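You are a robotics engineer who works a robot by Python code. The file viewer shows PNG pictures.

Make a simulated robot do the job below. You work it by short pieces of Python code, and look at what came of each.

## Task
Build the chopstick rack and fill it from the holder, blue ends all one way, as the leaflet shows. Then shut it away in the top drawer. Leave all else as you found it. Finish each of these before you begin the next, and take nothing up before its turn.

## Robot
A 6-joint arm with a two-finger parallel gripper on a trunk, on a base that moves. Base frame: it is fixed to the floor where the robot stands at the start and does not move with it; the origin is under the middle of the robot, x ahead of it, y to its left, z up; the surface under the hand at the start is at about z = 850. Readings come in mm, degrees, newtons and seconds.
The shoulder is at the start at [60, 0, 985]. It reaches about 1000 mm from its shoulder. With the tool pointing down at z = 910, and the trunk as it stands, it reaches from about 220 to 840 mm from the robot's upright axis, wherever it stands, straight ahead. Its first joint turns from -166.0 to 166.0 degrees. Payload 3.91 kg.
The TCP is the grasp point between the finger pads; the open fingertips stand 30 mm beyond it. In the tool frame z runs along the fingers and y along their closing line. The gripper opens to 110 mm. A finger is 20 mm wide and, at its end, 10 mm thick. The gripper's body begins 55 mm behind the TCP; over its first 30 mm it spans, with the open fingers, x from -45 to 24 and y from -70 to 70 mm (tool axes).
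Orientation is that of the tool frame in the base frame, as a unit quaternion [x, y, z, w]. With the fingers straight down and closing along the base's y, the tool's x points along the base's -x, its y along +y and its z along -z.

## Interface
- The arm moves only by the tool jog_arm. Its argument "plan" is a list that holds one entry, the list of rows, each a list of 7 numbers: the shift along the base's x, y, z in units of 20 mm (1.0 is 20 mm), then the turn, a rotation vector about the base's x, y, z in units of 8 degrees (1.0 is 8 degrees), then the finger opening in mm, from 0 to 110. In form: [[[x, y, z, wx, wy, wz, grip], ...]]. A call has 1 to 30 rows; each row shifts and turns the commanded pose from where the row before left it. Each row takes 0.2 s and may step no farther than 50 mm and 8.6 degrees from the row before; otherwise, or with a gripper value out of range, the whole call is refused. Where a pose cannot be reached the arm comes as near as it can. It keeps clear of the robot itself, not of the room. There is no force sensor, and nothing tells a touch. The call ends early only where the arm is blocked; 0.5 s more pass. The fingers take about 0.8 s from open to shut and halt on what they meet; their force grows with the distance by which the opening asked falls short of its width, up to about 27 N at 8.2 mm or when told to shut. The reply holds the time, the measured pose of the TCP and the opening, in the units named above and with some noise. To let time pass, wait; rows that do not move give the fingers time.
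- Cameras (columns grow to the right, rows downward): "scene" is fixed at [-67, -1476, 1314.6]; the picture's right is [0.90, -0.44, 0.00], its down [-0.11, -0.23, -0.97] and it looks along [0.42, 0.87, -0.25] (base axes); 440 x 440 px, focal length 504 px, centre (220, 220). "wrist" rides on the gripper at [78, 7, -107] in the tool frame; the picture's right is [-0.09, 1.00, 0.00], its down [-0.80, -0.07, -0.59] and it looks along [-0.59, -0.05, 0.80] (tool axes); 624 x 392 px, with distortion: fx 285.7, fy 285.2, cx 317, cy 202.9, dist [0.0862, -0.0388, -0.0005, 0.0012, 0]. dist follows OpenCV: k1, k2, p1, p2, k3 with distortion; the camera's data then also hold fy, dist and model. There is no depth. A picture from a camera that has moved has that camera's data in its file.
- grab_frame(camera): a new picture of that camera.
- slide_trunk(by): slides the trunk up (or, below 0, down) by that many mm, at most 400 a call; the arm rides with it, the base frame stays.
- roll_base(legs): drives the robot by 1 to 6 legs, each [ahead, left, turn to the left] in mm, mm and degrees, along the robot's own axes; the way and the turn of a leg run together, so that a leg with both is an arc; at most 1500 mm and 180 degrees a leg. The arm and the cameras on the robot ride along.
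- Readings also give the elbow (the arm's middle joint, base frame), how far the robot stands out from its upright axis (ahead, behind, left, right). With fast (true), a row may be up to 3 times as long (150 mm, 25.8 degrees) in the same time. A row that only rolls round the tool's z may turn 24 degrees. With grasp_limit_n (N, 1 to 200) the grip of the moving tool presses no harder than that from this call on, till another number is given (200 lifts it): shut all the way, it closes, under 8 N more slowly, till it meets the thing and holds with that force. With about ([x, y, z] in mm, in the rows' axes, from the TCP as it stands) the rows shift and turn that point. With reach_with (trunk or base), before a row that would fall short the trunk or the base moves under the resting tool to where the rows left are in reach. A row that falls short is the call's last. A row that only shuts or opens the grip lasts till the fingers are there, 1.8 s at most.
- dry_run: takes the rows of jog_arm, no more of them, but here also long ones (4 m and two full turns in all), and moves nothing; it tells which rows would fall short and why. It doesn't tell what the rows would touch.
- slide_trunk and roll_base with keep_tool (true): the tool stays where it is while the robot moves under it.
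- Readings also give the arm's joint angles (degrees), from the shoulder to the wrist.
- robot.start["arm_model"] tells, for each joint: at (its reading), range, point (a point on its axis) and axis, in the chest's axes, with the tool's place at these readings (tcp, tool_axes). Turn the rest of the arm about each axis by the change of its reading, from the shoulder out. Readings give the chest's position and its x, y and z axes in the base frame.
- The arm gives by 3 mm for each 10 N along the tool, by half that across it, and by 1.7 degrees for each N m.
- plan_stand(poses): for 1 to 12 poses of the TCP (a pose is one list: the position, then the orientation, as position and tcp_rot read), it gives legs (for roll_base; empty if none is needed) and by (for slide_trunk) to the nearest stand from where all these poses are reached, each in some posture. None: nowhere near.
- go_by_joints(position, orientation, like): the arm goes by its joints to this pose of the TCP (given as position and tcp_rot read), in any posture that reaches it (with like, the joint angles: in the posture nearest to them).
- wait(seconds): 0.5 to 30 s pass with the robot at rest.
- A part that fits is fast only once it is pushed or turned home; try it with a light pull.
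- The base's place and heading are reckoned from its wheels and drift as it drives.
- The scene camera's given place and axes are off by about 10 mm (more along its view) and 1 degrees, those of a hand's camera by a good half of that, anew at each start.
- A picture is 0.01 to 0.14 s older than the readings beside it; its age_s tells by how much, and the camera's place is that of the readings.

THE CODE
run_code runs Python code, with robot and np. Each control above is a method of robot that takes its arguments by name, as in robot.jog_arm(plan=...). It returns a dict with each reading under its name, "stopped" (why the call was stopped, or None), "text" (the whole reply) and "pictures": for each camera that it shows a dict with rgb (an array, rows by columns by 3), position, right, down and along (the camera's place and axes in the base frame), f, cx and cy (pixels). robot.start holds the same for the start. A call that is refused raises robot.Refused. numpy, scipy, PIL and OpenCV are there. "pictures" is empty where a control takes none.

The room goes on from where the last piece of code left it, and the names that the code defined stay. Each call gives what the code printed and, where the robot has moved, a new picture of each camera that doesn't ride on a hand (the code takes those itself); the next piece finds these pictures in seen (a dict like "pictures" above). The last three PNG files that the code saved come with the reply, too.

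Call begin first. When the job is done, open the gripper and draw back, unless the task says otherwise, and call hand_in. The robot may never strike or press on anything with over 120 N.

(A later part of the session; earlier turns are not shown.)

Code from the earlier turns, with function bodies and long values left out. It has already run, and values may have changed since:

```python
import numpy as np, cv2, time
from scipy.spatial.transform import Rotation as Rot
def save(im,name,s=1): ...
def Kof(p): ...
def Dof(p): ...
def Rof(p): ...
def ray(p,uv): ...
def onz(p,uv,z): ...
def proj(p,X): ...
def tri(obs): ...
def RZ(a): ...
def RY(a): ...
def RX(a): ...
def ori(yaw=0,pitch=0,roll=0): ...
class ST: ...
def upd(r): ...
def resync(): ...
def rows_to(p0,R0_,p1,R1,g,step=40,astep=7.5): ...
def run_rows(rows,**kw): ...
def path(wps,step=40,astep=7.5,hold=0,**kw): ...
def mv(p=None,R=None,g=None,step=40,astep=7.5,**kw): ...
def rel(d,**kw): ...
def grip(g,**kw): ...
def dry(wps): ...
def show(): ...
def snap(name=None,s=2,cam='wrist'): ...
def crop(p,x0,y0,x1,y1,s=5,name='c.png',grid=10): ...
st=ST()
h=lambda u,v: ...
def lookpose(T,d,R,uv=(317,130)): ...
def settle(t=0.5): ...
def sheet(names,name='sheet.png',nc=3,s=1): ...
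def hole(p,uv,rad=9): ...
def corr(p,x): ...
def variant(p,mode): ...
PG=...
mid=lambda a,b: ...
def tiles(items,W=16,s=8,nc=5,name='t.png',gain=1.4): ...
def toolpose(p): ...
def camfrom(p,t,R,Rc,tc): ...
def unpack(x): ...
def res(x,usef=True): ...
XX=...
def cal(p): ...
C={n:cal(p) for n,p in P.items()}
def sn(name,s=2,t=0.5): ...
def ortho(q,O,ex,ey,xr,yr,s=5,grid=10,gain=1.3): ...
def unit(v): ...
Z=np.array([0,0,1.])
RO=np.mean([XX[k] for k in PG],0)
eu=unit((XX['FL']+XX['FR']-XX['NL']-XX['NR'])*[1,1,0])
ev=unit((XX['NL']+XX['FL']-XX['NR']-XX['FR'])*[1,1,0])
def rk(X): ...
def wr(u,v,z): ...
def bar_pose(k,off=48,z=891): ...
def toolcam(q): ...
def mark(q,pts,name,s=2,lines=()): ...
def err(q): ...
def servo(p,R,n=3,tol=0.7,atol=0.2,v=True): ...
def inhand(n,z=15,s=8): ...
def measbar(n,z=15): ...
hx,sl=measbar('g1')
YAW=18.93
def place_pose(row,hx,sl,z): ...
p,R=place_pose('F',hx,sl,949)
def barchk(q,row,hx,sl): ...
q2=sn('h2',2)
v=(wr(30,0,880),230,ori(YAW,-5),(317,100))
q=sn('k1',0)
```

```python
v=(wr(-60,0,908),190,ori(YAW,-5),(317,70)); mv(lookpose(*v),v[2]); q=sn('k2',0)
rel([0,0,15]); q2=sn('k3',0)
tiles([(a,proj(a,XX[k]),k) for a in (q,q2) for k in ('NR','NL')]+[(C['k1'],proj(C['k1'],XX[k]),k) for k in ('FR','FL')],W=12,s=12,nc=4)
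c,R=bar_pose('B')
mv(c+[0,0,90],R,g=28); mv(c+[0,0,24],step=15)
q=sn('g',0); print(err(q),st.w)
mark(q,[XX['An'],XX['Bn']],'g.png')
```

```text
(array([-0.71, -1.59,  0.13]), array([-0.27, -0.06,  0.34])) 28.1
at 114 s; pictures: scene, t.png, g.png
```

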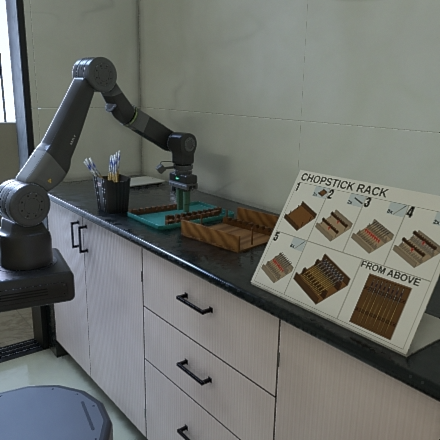

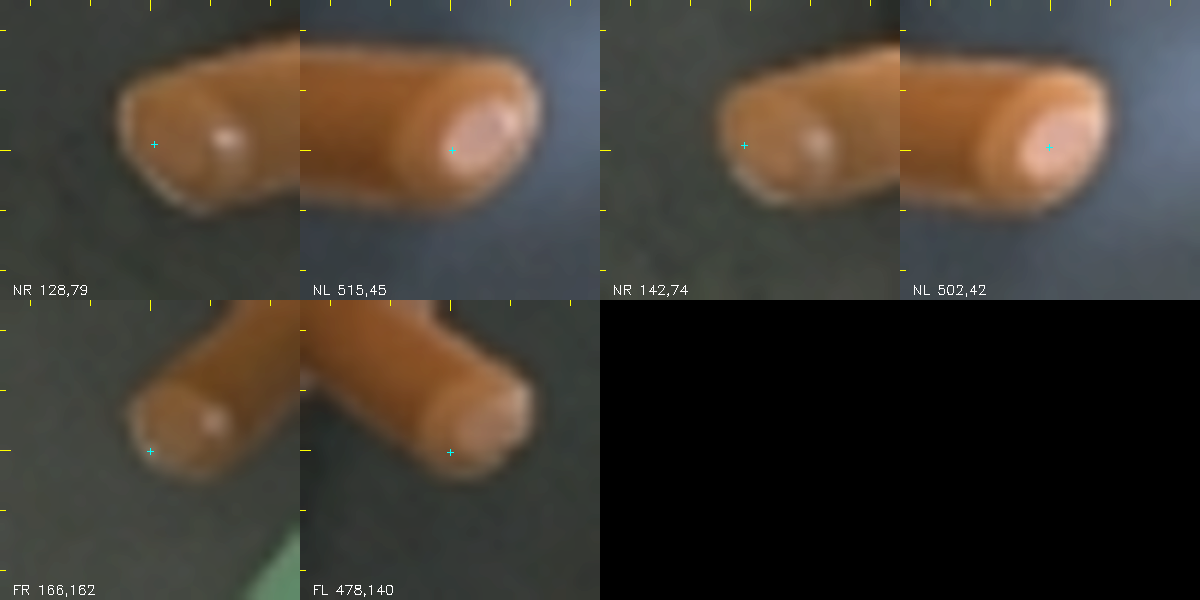

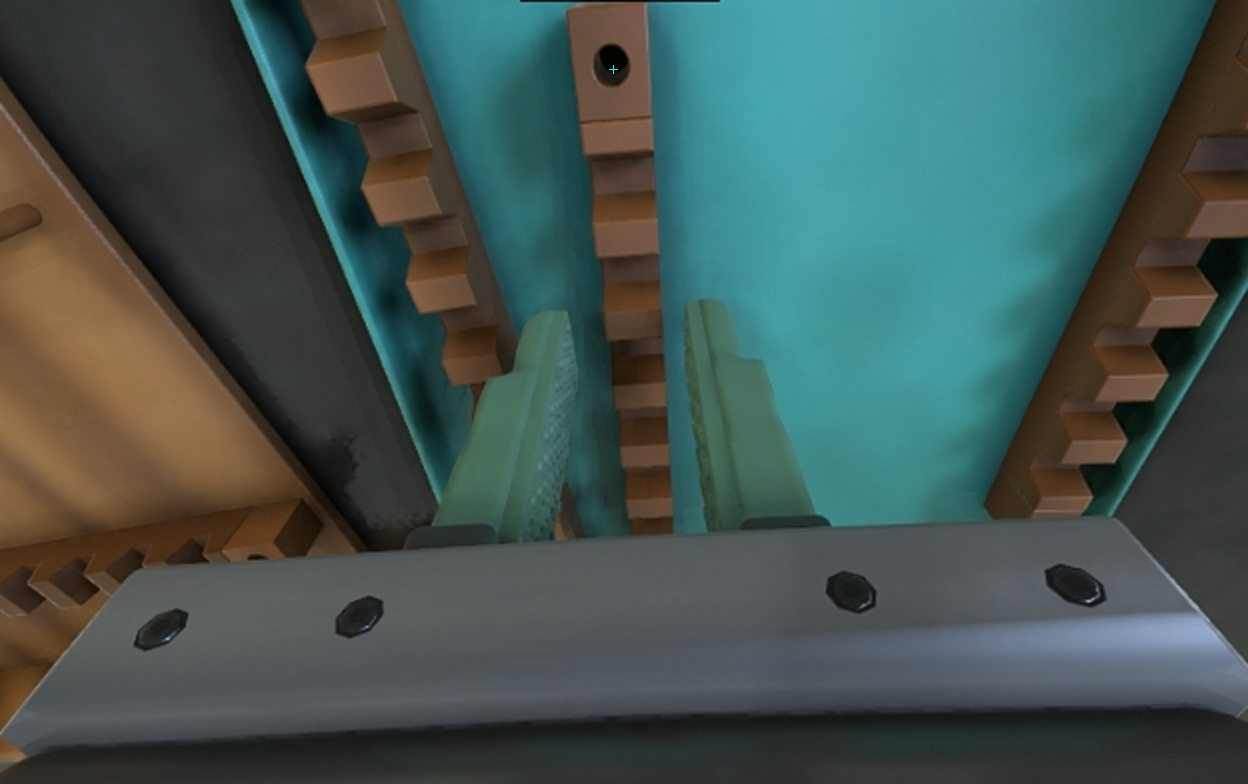

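```python
sh=ev*1.0-eu*0.4
for k in PG: XX[k]=XX[k]+sh
RO=RO+sh
def take_bar(c,R):
    mv(c,step=8); servo(c,R,1,v=False)
    print(grip(0)); rel([0,0,50],step=10); sn('g1',0); return measbar('g1')
def hover_bar(row,hx,sl):
    p,R=place_pose(row,hx,sl,948.5)
    path([(st.cp*[1,1,0]+[0,0,985],None),(p+[0,0,36],R)],step=30,astep=6)
    mv(p,step=10); servo(p,R,3,0.8,0.15); q=sn('h0',0)
    barchk(q,row,hx,sl); holeview(q,row,hx); return q
def holeview(q,row,hx):
    zt=((XX[row+'L']-q['T'])@q['TR'])[2]+1.5
    ims=[]
    for z in (37,zt):
        s=24; im=ortho(toolcam(q),(hx[0],hx[1],z),(0,1,0),(-1,0,0),(-8,8),(-8,8),s,grid=0,gain=2.2)
        for r in ((3.75,) if z==37 else (3.0,)):
            for a in np.arange(0,6.28,.2): cv2.circle(im,(int(8*s+r*s*np.cos(a)),int(8*s+r*s*np.sin(a))),1,(0,255,255),-1)
        ims.append(im)
    save(np.hstack(ims),'t.png')
hx,sl=take_bar(c,R)
q=hover_bar('N',hx,sl); mark(q,[XX['FL']],'g.png')
```

```text
15.0
hole [60.84  0.    3.81] edge [-7.49 -7.46 -7.57 -7.68 -7.76 -7.78 -7.89] [7.63 7.86 8.21 7.97 8.03 8.09 7.86] slope deg -0.19
  servo [1.65 1.22 0.35] [-0.1  -0.24 -0.39]
  servo [-0.06  0.11  0.1 ] [0.02 0.19 0.12]
  servo [-0.06  0.11  0.2 ] [0.02 0.18 0.12]
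  servo [-0.51  0.69 -0.04] [-0.24 -0.39 -0.4 ]
L hole-peg (u,v,z) [-0.31 -0.79  3.67]
R hole-peg (u,v,z) [ 1.12 -0.4   2.78]
at 128 s; pictures: scene, t.png, g.png
```

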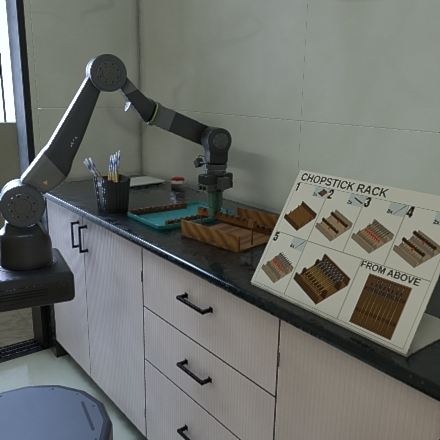

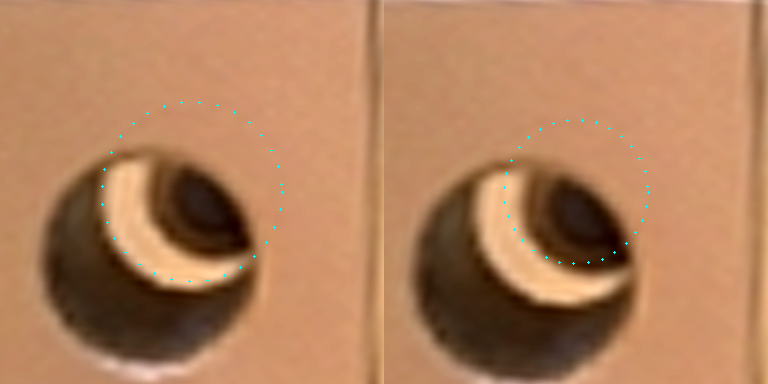

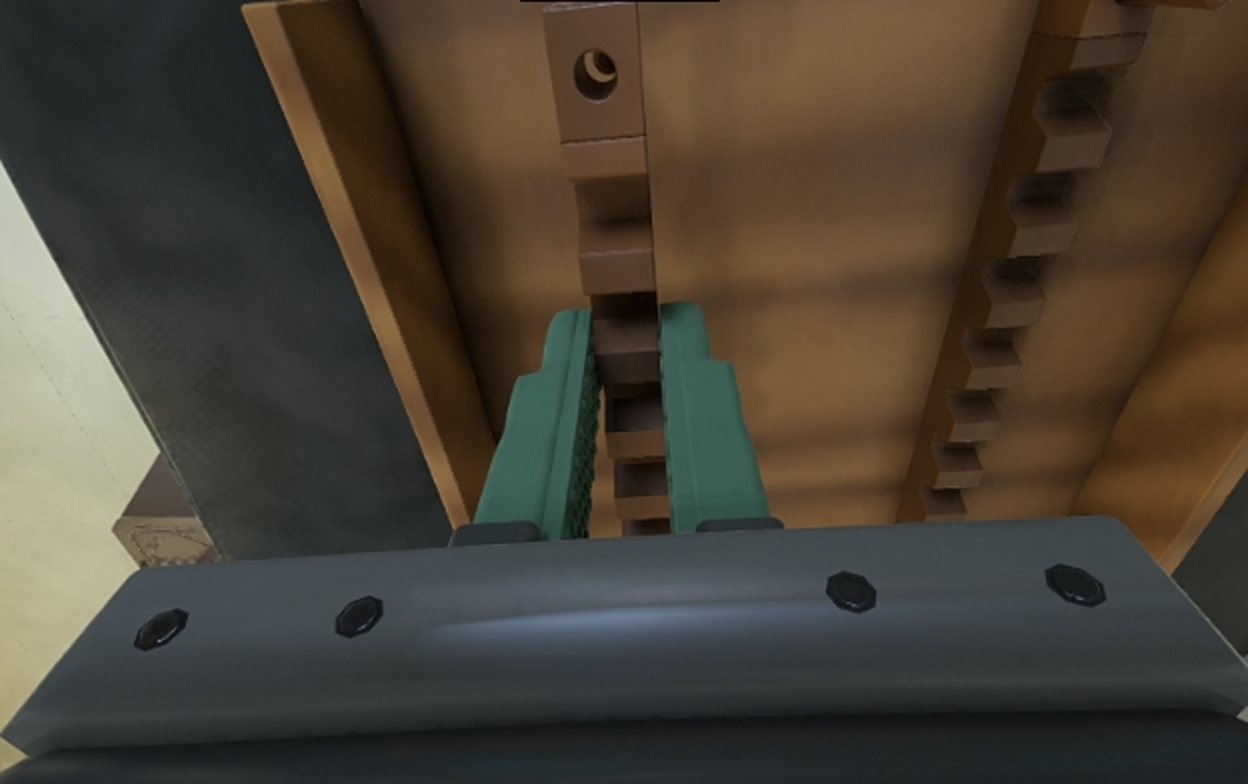

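```python
mv(st.cp+eu*0.4+ev*0.1+[0,0,-1],RZ(-0.3)@st.cR); q=sn('h1',0); barchk(q,'N',hx,sl); holeview(q,'N',hx)
```

```text
L hole-peg (u,v,z) [ 0.2  -0.37  1.3 ]
R hole-peg (u,v,z) [-0.31  0.02  1.43]
at 129 s; pictures: scene, t.png
```

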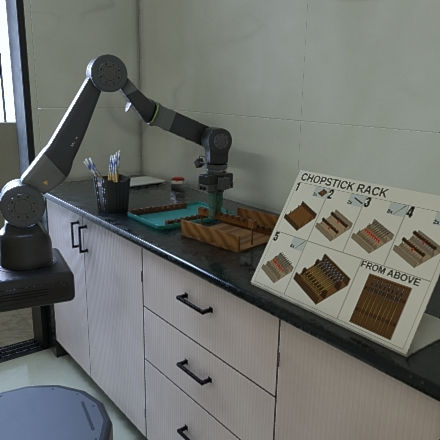

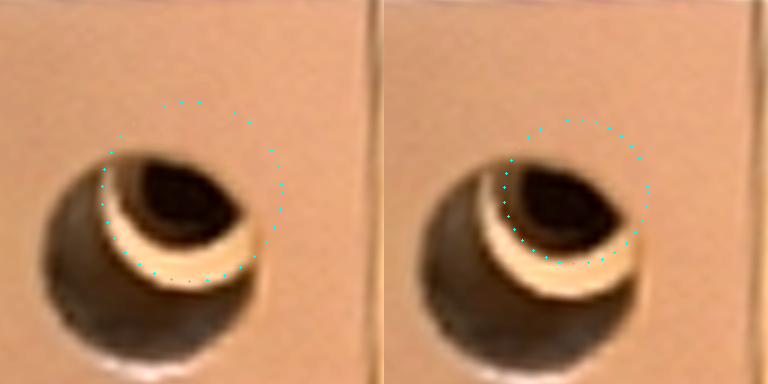

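```python
rel([0,0,-9],step=1.5); q2=sn('h2',0); barchk(q2,'N',hx,sl)
save(np.vstack([inhand('g1'),inhand('h1'),inhand('h2')]),'o.png')
```

```text
L hole-peg (u,v,z) [ 0.45 -0.26 -5.6 ]
R hole-peg (u,v,z) [ 0.33  0.12 -5.51]
at 131 s; pictures: scene, o.png
```

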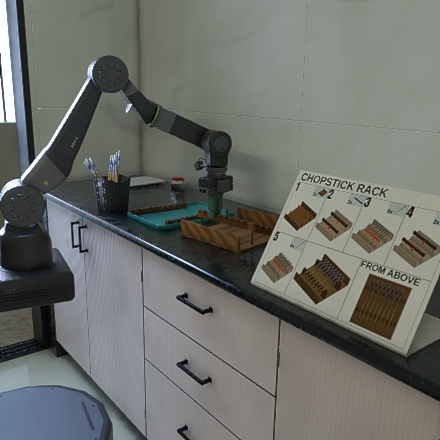

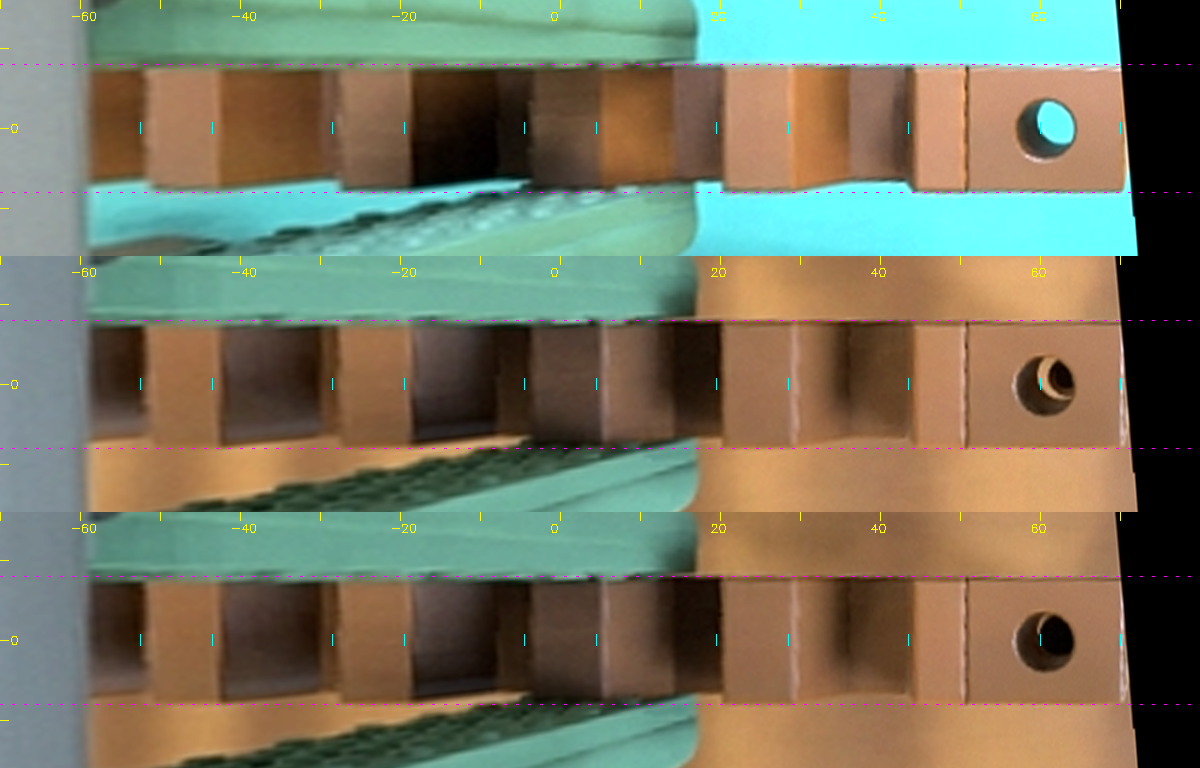

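```python
mv(st.cp*[1,1,0]+[0,0,896],step=4); q=sn('h3',0); barchk(q,'N',hx,sl); print(st.p)
grip(28); rel([0,0,70],step=15)
v=(wr(0,0,880),240,ori(YAW,-10),(317,100)); mv(lookpose(*v),v[2],g=110); q=sn('k1',0)
L=lambda z:[(wr(u,-118,z),wr(u,118,z)) for u in (-68,-52,52,68)]
mark(q,[XX[k] for k in PG],'g.png',lines=L(880))
tiles([(q,proj(q,XX[k]),k) for k in PG],W=12,s=12,nc=4)
```

```text
L hole-peg (u,v,z) [  0.63  -0.51 -48.56]
R hole-peg (u,v,z) [  1.06  -0.13 -48.36]
[ 614.6 -106.6  896. ]
at 140 s; pictures: scene, g.png, t.png
```

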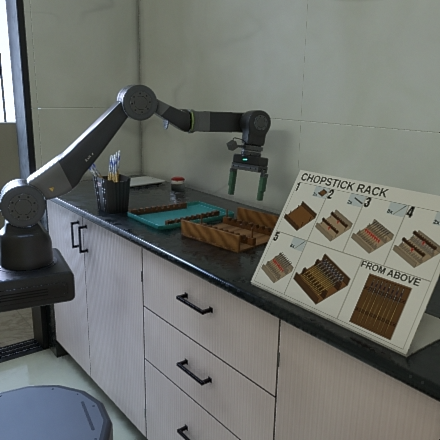

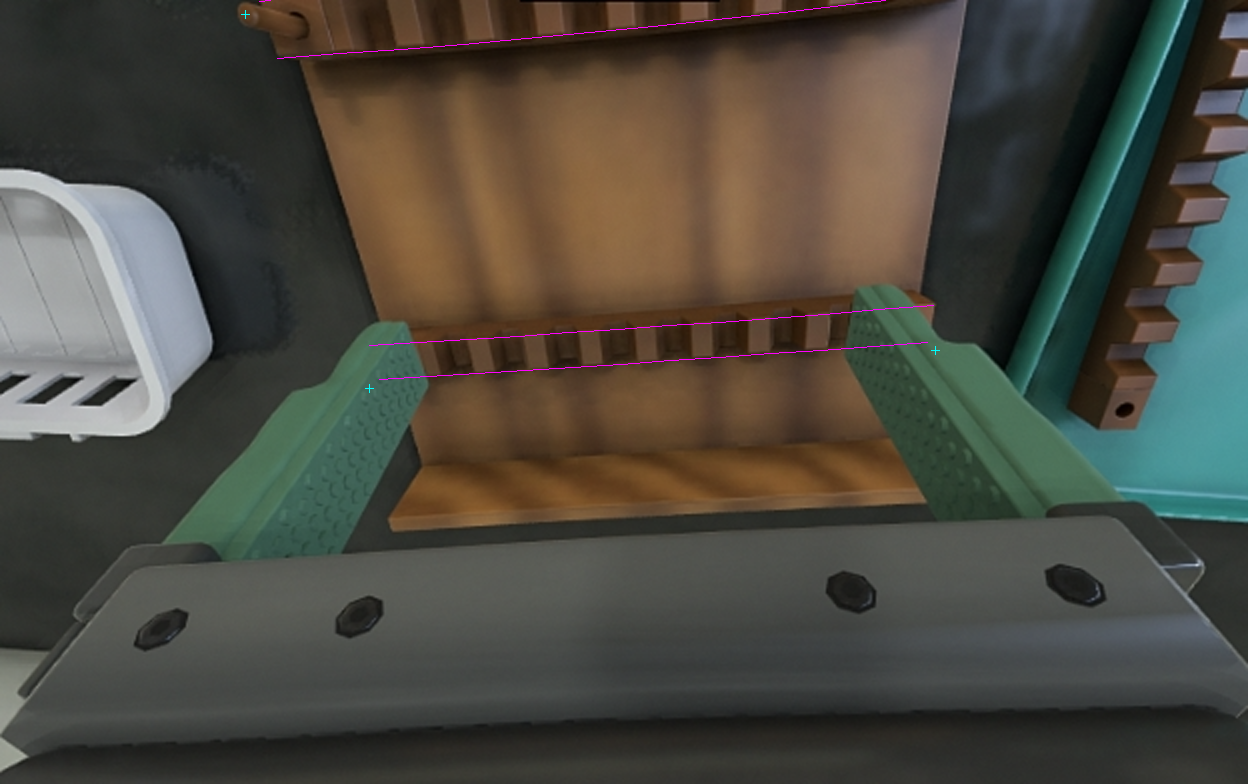

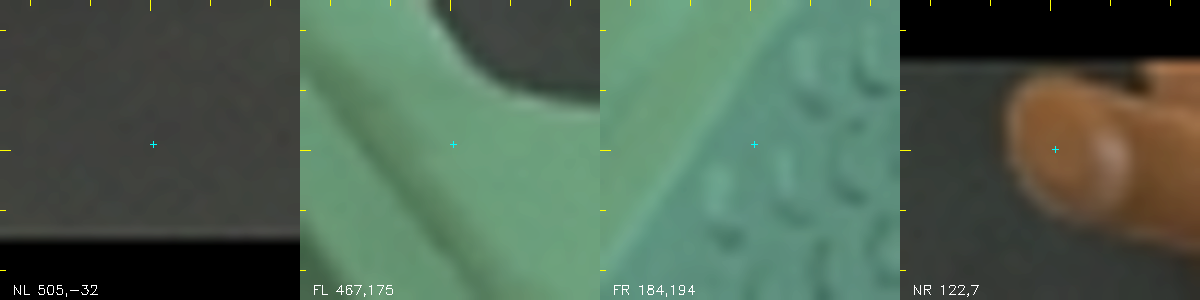

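```python
T=(400,420,1040)
hv=[(T,230,ori(20,0),(317,110)),(T,230,ori(-30,0),(317,110)),(T,230,ori(70,0),(317,110)),(T,230,ori(120,0),(317,110)),(T,230,ori(-80,0),(317,110)),(T,250,ori(70,25),(317,110))]
for v in hv:
    q=lookpose(*v); print(q,dry([((550,200,1160),ori(20,0)),(q,v[2])]))
```

```text
[ 404.51  421.71 1152.56] every row is in reach
[ 404.2   417.64 1152.56] every row is in reach
[ 401.59  424.55 1152.56] every row is in reach
[ 397.54  424.14 1152.56] every row is in reach
[ 400.9   415.27 1152.56] every row is in reach
[ 379.94  366.71 1158.58] every row is in reach
at 140 s; pictures: scene
```

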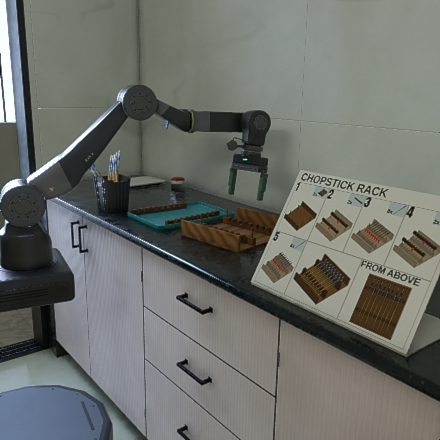

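```python
mv((550,200,1160),ori(20,0))
for i in [4,1,0,2,3,5]:
    v=hv[i]; mv(lookpose(*v),v[2]); sn('s%d'%i,0)
sheet(['s4','s1','s0','s2'],'sheet.png',2,1.5); sheet(['s3','s5'],'sheet2.png',2,1.5)
```

```text
at 158 s; pictures: scene, sheet.png, sheet2.png
```

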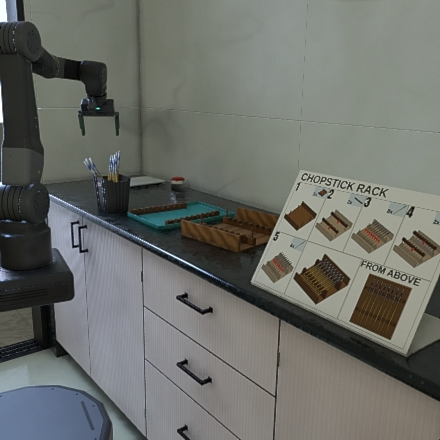

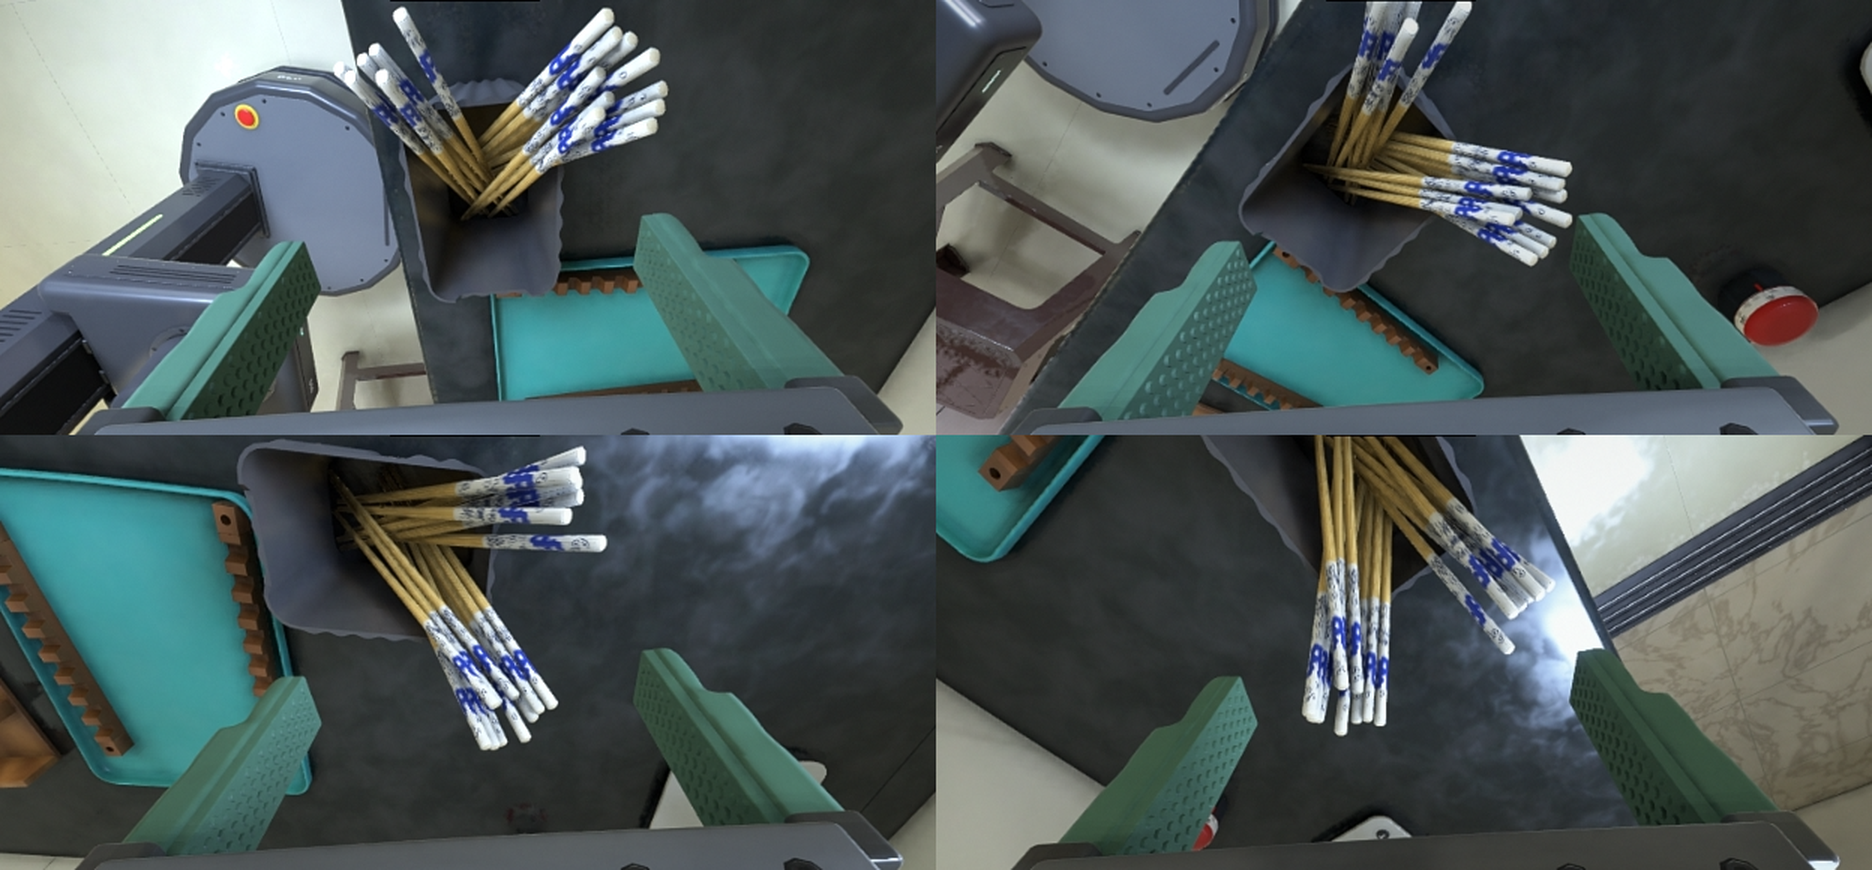

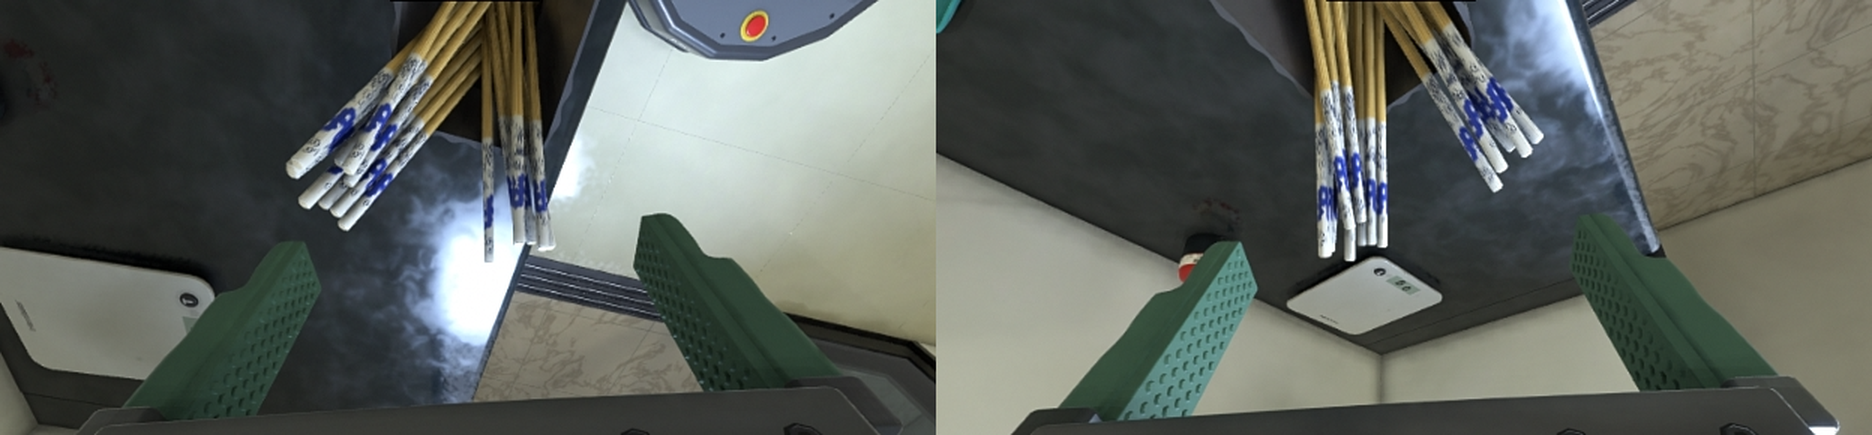

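```python
crop(C['s4'],210,0,460,160,5,'c1.png'); crop(C['s1'],240,0,440,190,5,'c2.png'); crop(C['s0'],210,0,420,220,5,'c3.png')
```

```text
at 158 s; pictures: c1.png, c2.png, c3.png
```

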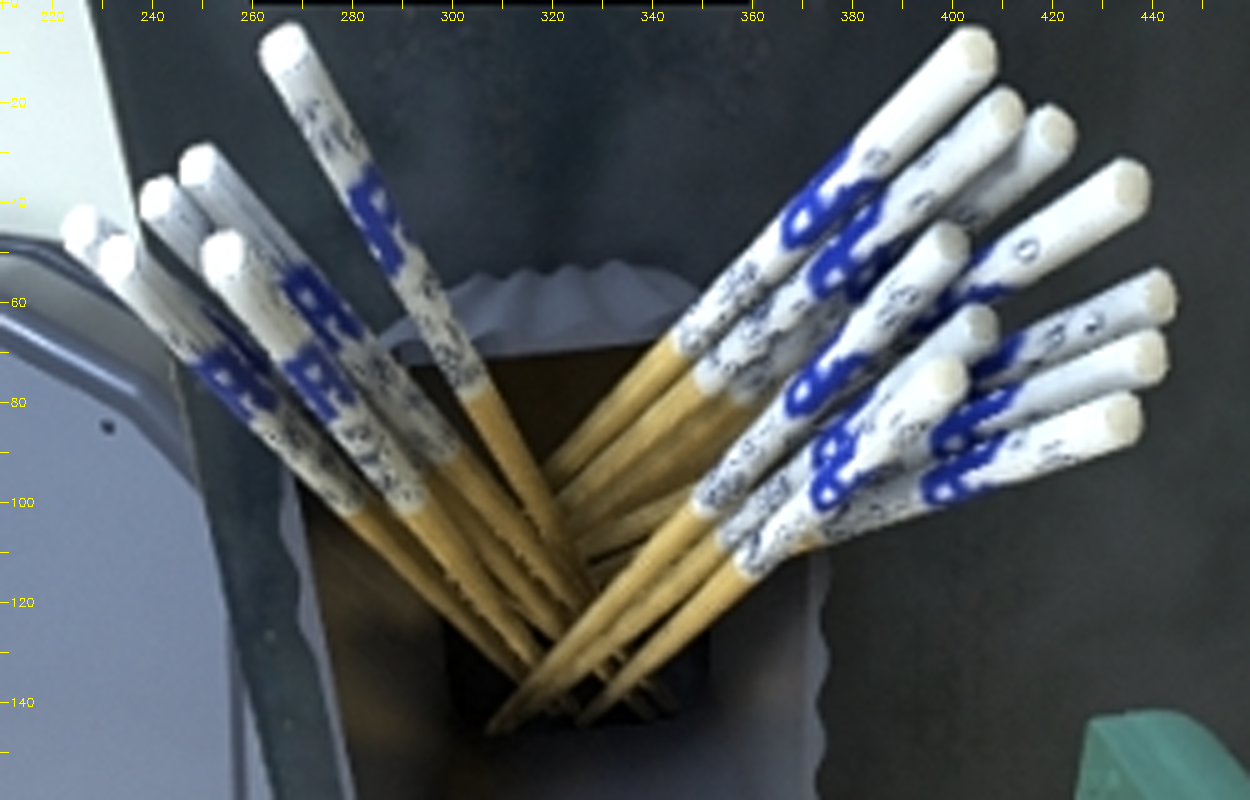

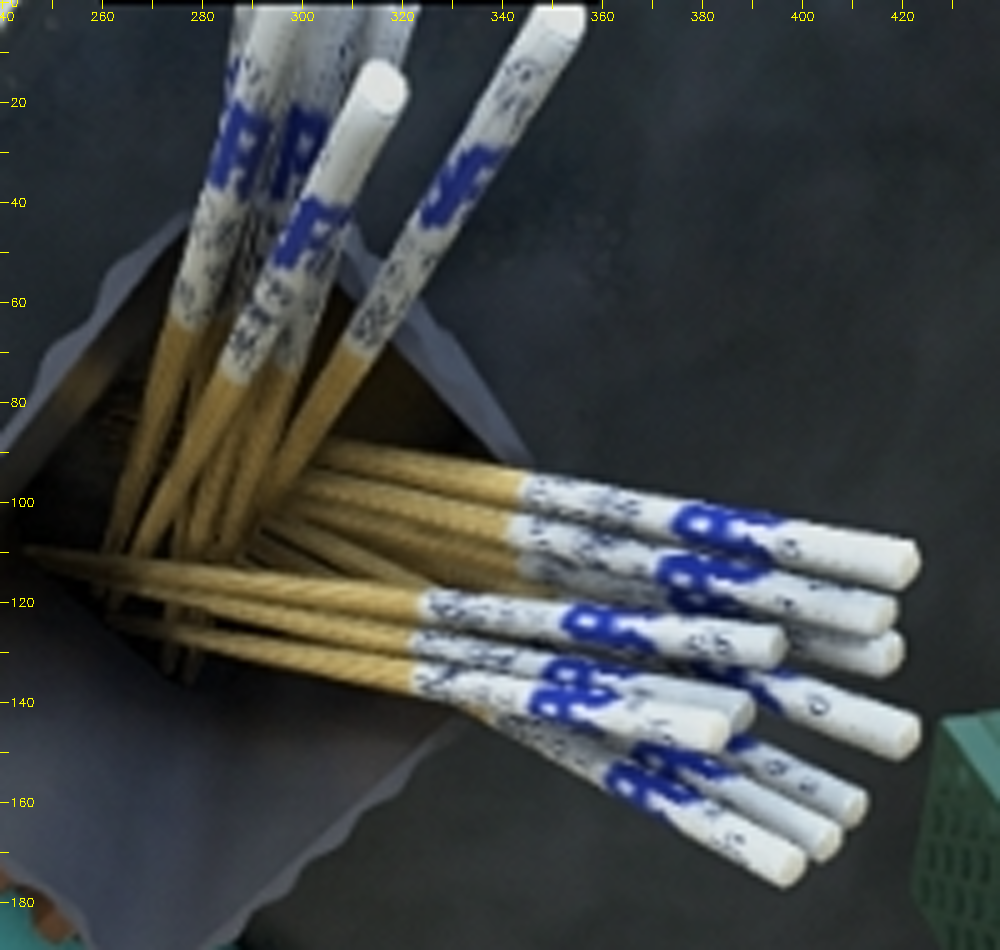

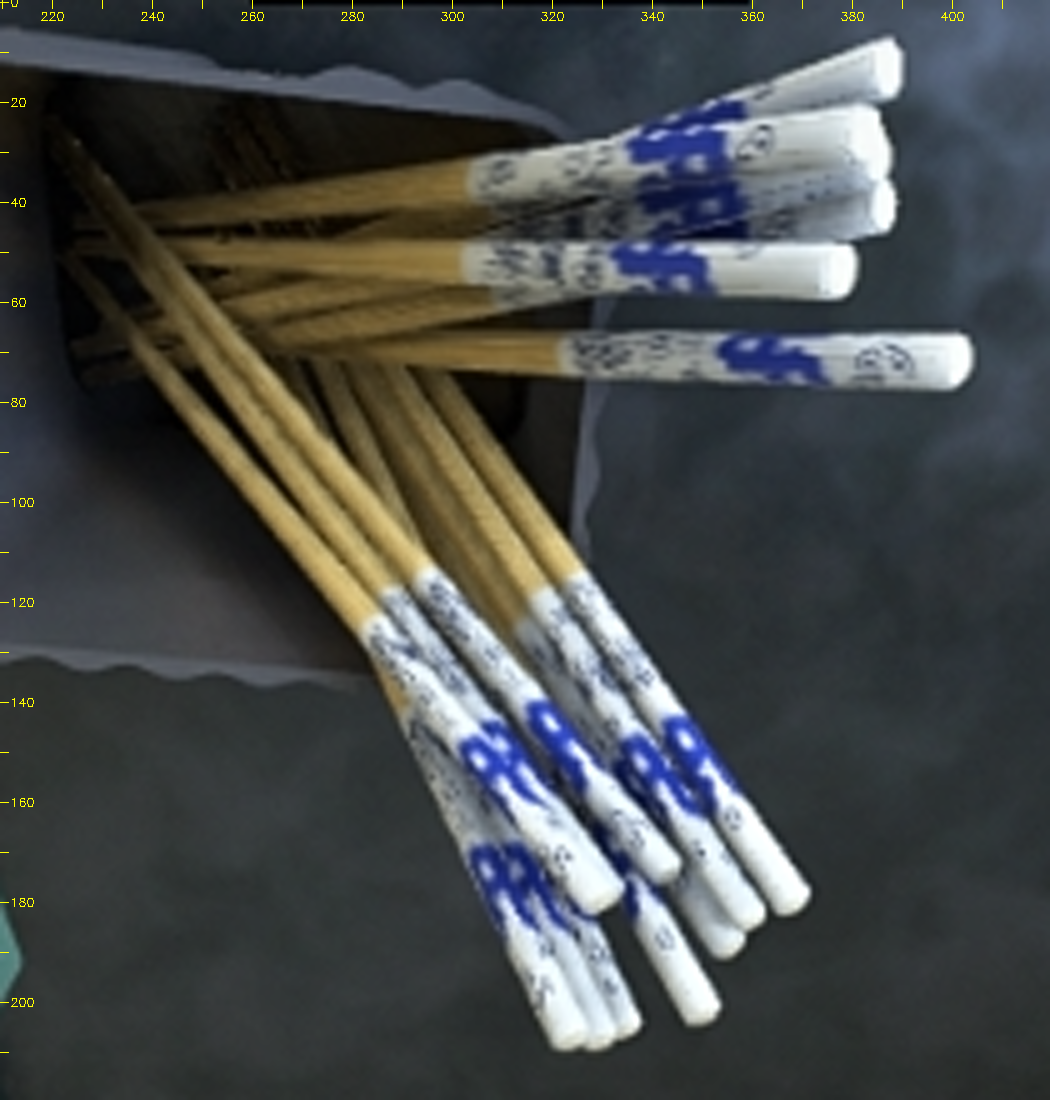

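```python
def cp_(n,x0,y0,s): return lambda X,Y:(C[n],(x0+(X+.5)/s-.5,y0+(Y+.5)/s-.5))
A_,B_,D_=cp_('s4',210,0,5),cp_('s1',240,0,5),cp_('s0',210,0,5)
tops=dict(f1=[A_(980,50),B_(908,565),D_(792,900)],f2=[A_(1008,110),B_(888,613),D_(748,918)],f3=[A_(1058,127),B_(893,655),D_(727,945)],f4=[A_(1130,183),B_(908,738),D_(702,1012)],f5=[A_(1158,295),B_(855,808),D_(626,1027)],f6=[A_(1150,355),B_(830,843),D_(597,1037)],f7=[A_(1122,417),B_(793,866),D_(568,1037)],f8=[A_(950,245),B_(775,648),D_(665,870)],f9=[A_(980,328),B_(742,712)],f10=[A_(948,380),B_(717,733),D_(598,900)],
 n1=[A_(282,45),B_(558,15),D_(958,362)],n2=[A_(200,163),D_(882,207)],n3=[A_(160,196),D_(880,160)],n4=[A_(82,227),D_(887,68)],n5=[A_(118,255),D_(868,132)],n6=[A_(223,252),B_(384,85),D_(840,272)])
bnd=dict(f1=[A_(676,345),B_(522,488),D_(575,578)],f2=[A_(708,378),B_(512,527),D_(538,593)],f8=[A_(702,505),B_(422,605),D_(423,572)],f9=[A_(728,538),B_(412,645),D_(390,592)],f10=[A_(750,568),B_(415,678),D_(372,623)],n1=[A_(478,395),B_(358,352),D_(560,355)],n6=[A_(410,510),B_(233,378),D_(465,263)],n5=[A_(352,510),B_(183,325),D_(468,180)],n2=[A_(450,458),D_(493,292)])
TT={}
for k,o in tops.items():
    X,e=tri(o); TT[k]=[X,None]; s='%s %s err %.1f'%(k,X,np.abs(e).max())
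    if k in bnd:
        Y,e=tri(bnd[k]); a=unit(X-Y); TT[k][1]=a; s+=' L %.1f az %.0f tilt %.1f err %.1f bottom %s'%(np.linalg.norm(X-Y),np.degrees(np.arctan2(a[1],a[0])),np.degrees(np.arccos(a[2])),np.abs(e).max(),X-a*240)
    print(s)
X,e=tri([A_(487,733),B_(22,550),D_(55,122)]);print('tip f8',X,e,np.linalg.norm(X-TT['f8'][0]))
g=lambda n,X,Y:(C[n],(X/1.5,Y/1.5))
print(tri([g('s4',437,300),g('s1',1240-936,208),g('s0',245,448-435)]))
print(tri([g('s4',553,288),g('s1',1355-936,290),g('s0',275,622-435)]))
```

```text
f1 [ 448.52  481.88 1034.49] err 0.8 L 78.8 az 61 tilt 43.5 err 0.8 bottom [368.16 337.61 860.34]
f2 [ 454.26  476.23 1033.82] err 1.2 L 82.3 az 62 tilt 40.8 err 0.8 bottom [380.79 337.59 852.22]
f3 [ 461.32  474.69 1033.18] err 0.7
f4 [ 467.56  470.69 1047.42] err 0.6
f5 [ 475.91  459.13 1045.39] err 0.8
f6 [ 475.21  453.34 1051.63] err 0.6
f7 [ 472.07  447.13 1057.56] err 0.8
f8 [ 452.81  460.05 1026.91] err 0.7 L 81.8 az 69 tilt 45.3 err 0.6 bottom [392.66 300.54 857.97]
f9 [ 460.15  450.46 1025.94] err 0.7 L 78.9 az 67 tilt 44.3 err 1.0 bottom [393.28 296.62 854.3 ]
f10 [ 452.76  446.73 1043.16] err 0.9 L 82.2 az 77 tilt 37.6 err 0.9 bottom [420.85 303.94 852.92]
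n1 [ 361.14  473.16 1026.45] err 1.5 L 82.8 az 117 tilt 44.8 err 0.9 bottom [437.43 322.21 856.17]
n2 [ 347.76  457.77 1013.68] err 0.0 L 82.3 az 125 tilt 48.7 err 0.3 bottom [450.29 309.62 855.13]
n3 [ 342.6   453.95 1018.21] err 0.4
n4 [ 332.68  449.62 1022.97] err 0.3
n5 [ 339.47  448.33 1031.53] err 0.3 L 82.0 az 117 tilt 43.1 err 0.5 bottom [415.19 302.76 856.39]
n6 [ 354.08  450.68 1034.22] err 1.3 L 80.3 az 115 tilt 42.7 err 0.4 bottom [421.65 302.48 857.95]
tip f8 [393.78 303.16 862.17] [array([-0.7,  0. ]), array([1.3, 0.7]), array([-0.6, -0.9])] 235.0226309031643
(array([379.11, 287.28, 972.52]), [array([-1.8, -2.9]), array([-0.3,  3.6]), array([-0.6, -0.1])])
(array([474.63, 304.74, 969.25]), [array([ 1.9, -1.6]), array([-5. ,  1.7]), array([4.3, 1. ])])
at 158 s; pictures: none, as the robot has not moved
```

```python
def azt(az,t): az,t=np.radians([az,t]); return np.array([np.cos(az)*np.sin(t),np.sin(az)*np.sin(t),np.cos(t)])
for k,az in dict(f3=58,f4=55,f5=52,f6=51,f7=52,n3=124,n4=126).items():
    TT[k][1]=azt(az,np.degrees(np.arccos((TT[k][0][2]-856)/240)))
ZS=25.; PIT=10.
def grasp_pose(top,a,phi=0,s=13,pit=PIT):
    x=-a; z=unit(-Z-x*(-Z@x)); z=Rot.from_rotvec(a*phi,degrees=True).apply(z); y=np.cross(z,x)
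    Rs=np.c_[x,y,z]                       # frame with x along the stick toward its tip
    R=Rs@Rot.from_euler('y',-pit,degrees=True).as_matrix()
    return top-a*s-R@[0,0,ZS],R
def boxd(Pt,lo,hi): 
    d=np.maximum(np.array(lo)-Pt,Pt-np.array(hi)); return np.linalg.norm(np.maximum(d,0),axis=1)+np.minimum(d.max(1),0)
def clearance(k,p,R,w):
    ss=np.arange(3,160,3.)
    Pt=np.vstack([t-a*ss[:,None] for j,(t,a) in TT.items() if j!=k] or [np.zeros((1,3))]); Pt=(Pt-p)@R; Pt[:,1]=np.abs(Pt[:,1])
    d=np.minimum.reduce([boxd(Pt,(-10,w/2,-60),(10,w/2+10,30)),boxd(Pt,(-10,w/2,-60),(10,w/2+16,10)),boxd(Pt,(-45,-1,-200),(24,70,-55))])
    d2=boxd(Pt,(-10,-1,-60),(10,w/2+1,30))
    return d.min()-3.5,d2.min()-3.5
def plan(k,w=14,v=True):
    out=[]
    for phi in range(-50,51,10):
        p,R=grasp_pose(*TT[k],phi); out.append((phi,min(clearance(k,p,R,w))))
    if v: print(k,' '.join('%d:%.1f'%o for o in out))
    return out
for k in TT: plan(k)
p,R=grasp_pose(*TT['f10']); print(p,R, R.T@-TT['f10'][1], ori(77,62.4))
```

```text
f1 -50:-3.8 -40:-4.8 -30:-4.4 -20:-4.2 -10:-6.0 0:-6.4 10:-10.1 20:-8.7 30:-8.4 40:-10.7 50:-10.0
f2 -50:-9.2 -40:-8.7 -30:-7.8 -20:-7.1 -10:-9.2 0:-10.4 10:-8.0 20:-9.8 30:-11.0 40:-9.1 50:-8.2
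f3 -50:-11.9 -40:-8.0 -30:-8.0 -20:-9.5 -10:-10.4 0:-6.5 10:-9.0 20:-10.7 30:-8.0 40:-7.8 50:-11.5
f4 -50:-7.6 -40:-7.3 -30:-6.2 -20:-7.1 -10:-7.2 0:-7.5 10:-9.8 20:-8.1 30:-6.7 40:-6.3 50:-7.9
f5 -50:-6.6 -40:-8.0 -30:-8.2 -20:-7.8 -10:-7.6 0:-7.4 10:-7.8 20:-6.1 30:-7.8 40:-7.0 50:-8.0
f6 -50:-5.2 -40:-7.1 -30:-6.1 -20:-7.2 -10:-7.5 0:-7.5 10:-6.4 20:-6.0 30:-7.3 40:-7.6 50:-6.4
f7 -50:-4.3 -40:-5.7 -30:-6.6 -20:-6.3 -10:-5.9 0:-5.5 10:-5.0 20:-4.6 30:-4.2 40:-2.9 50:-3.3
f8 -50:-23.0 -40:-20.0 -30:-7.9 -20:-8.5 -10:-7.1 0:-6.6 10:-8.9 20:-8.3 30:-8.5 40:-7.0 50:-8.0
f9 -50:-26.1 -40:-17.4 -30:-8.2 -20:-8.0 -10:-6.8 0:-7.7 10:-7.4 20:-7.6 30:-7.8 40:-8.2 50:-8.5
f10 -50:-13.7 -40:-3.8 -30:-5.3 -20:-6.6 -10:-8.2 0:-8.3 10:-8.5 20:-8.1 30:-6.8 40:-7.1 50:-7.7
n1 -50:-8.8 -40:-10.9 -30:-6.2 -20:-6.6 -10:-8.8 0:-6.6 10:-6.5 20:-19.6 30:-27.3 40:-26.6 50:-26.0
n2 -50:-7.5 -40:-8.4 -30:-8.4 -20:-7.1 -10:-8.4 0:-6.7 10:-7.1 20:-17.0 30:-28.9 40:-34.0 50:-32.0
n3 -50:-7.9 -40:-6.5 -30:-8.2 -20:-8.0 -10:-6.5 0:-6.8 10:-7.5 20:-14.3 30:-25.9 40:-29.9 50:-31.7
n4 -50:-6.0 -40:-5.3 -30:-5.3 -20:-6.4 -10:-7.5 0:-8.0 10:-8.2 20:-9.1 30:-19.9 40:-25.7 50:-33.6
n5 -50:-6.0 -40:-5.1 -30:-6.3 -20:-6.1 -10:-6.4 0:-7.1 10:-8.2 20:-7.6 30:-13.0 40:-25.8 50:-35.6
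n6 -50:-8.2 -40:-7.2 -30:-6.5 -20:-6.2 -10:-6.3 0:-5.3 10:-3.0 20:-1.0 30:-13.6 40:-28.2 50:-36.9
[ 446.19  417.36 1044.43] [[-0.1  -0.98  0.19]
 [-0.45  0.22  0.87]
 [-0.89 -0.   -0.46]] [ 0.98  0.   -0.17] [[-0.1  -0.97  0.2 ]
 [-0.45  0.22  0.86]
 [-0.89  0.   -0.46]]
at 158 s; pictures: none, as the robot has not moved
```

```python
def xsec(ks,name='x.png',s=8):
    a=unit(np.mean([TT[k][1] for k in ks],0)); c=np.mean([TT[k][0] for k in ks],0)
    z=unit(-Z+a*a[2]); y=np.cross(z,-a)
    im=np.full((640,640,3),255,np.uint8)
    for g in range(-40,41,10):
        cv2.line(im,(320+g*s,0),(320+g*s,640),(225,225,225),1); cv2.line(im,(0,320+g*s),(640,320+g*s),(225,225,225),1)
    for k in ks:
        t,ak=TT[k]; f=lambda X:(int(320+((X-c)@y)*s),int(320+((X-c)@z)*s))
        cv2.circle(im,f(t-ak*25),int(3.4*s),(170,170,255),1); cv2.line(im,f(t),f(t-ak*25),(170,170,255),1); cv2.circle(im,f(t),int(3.4*s),(0,0,0),2)
        cv2.putText(im,'%s %+.0f'%(k,(t-c)@a),(f(t)[0]-28,f(t)[1]+4),0,0.5,(200,0,0),1)
    return im
save(np.hstack([xsec([k for k in TT if k[0]==b]) for b in 'fn']),'x.png')
crop(C['s2'],220,0,440,220,4,'c1.png');crop(C['s3'],170,0,390,190,4,'c2.png')
```

```text
at 158 s; pictures: x.png, c1.png, c2.png
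```

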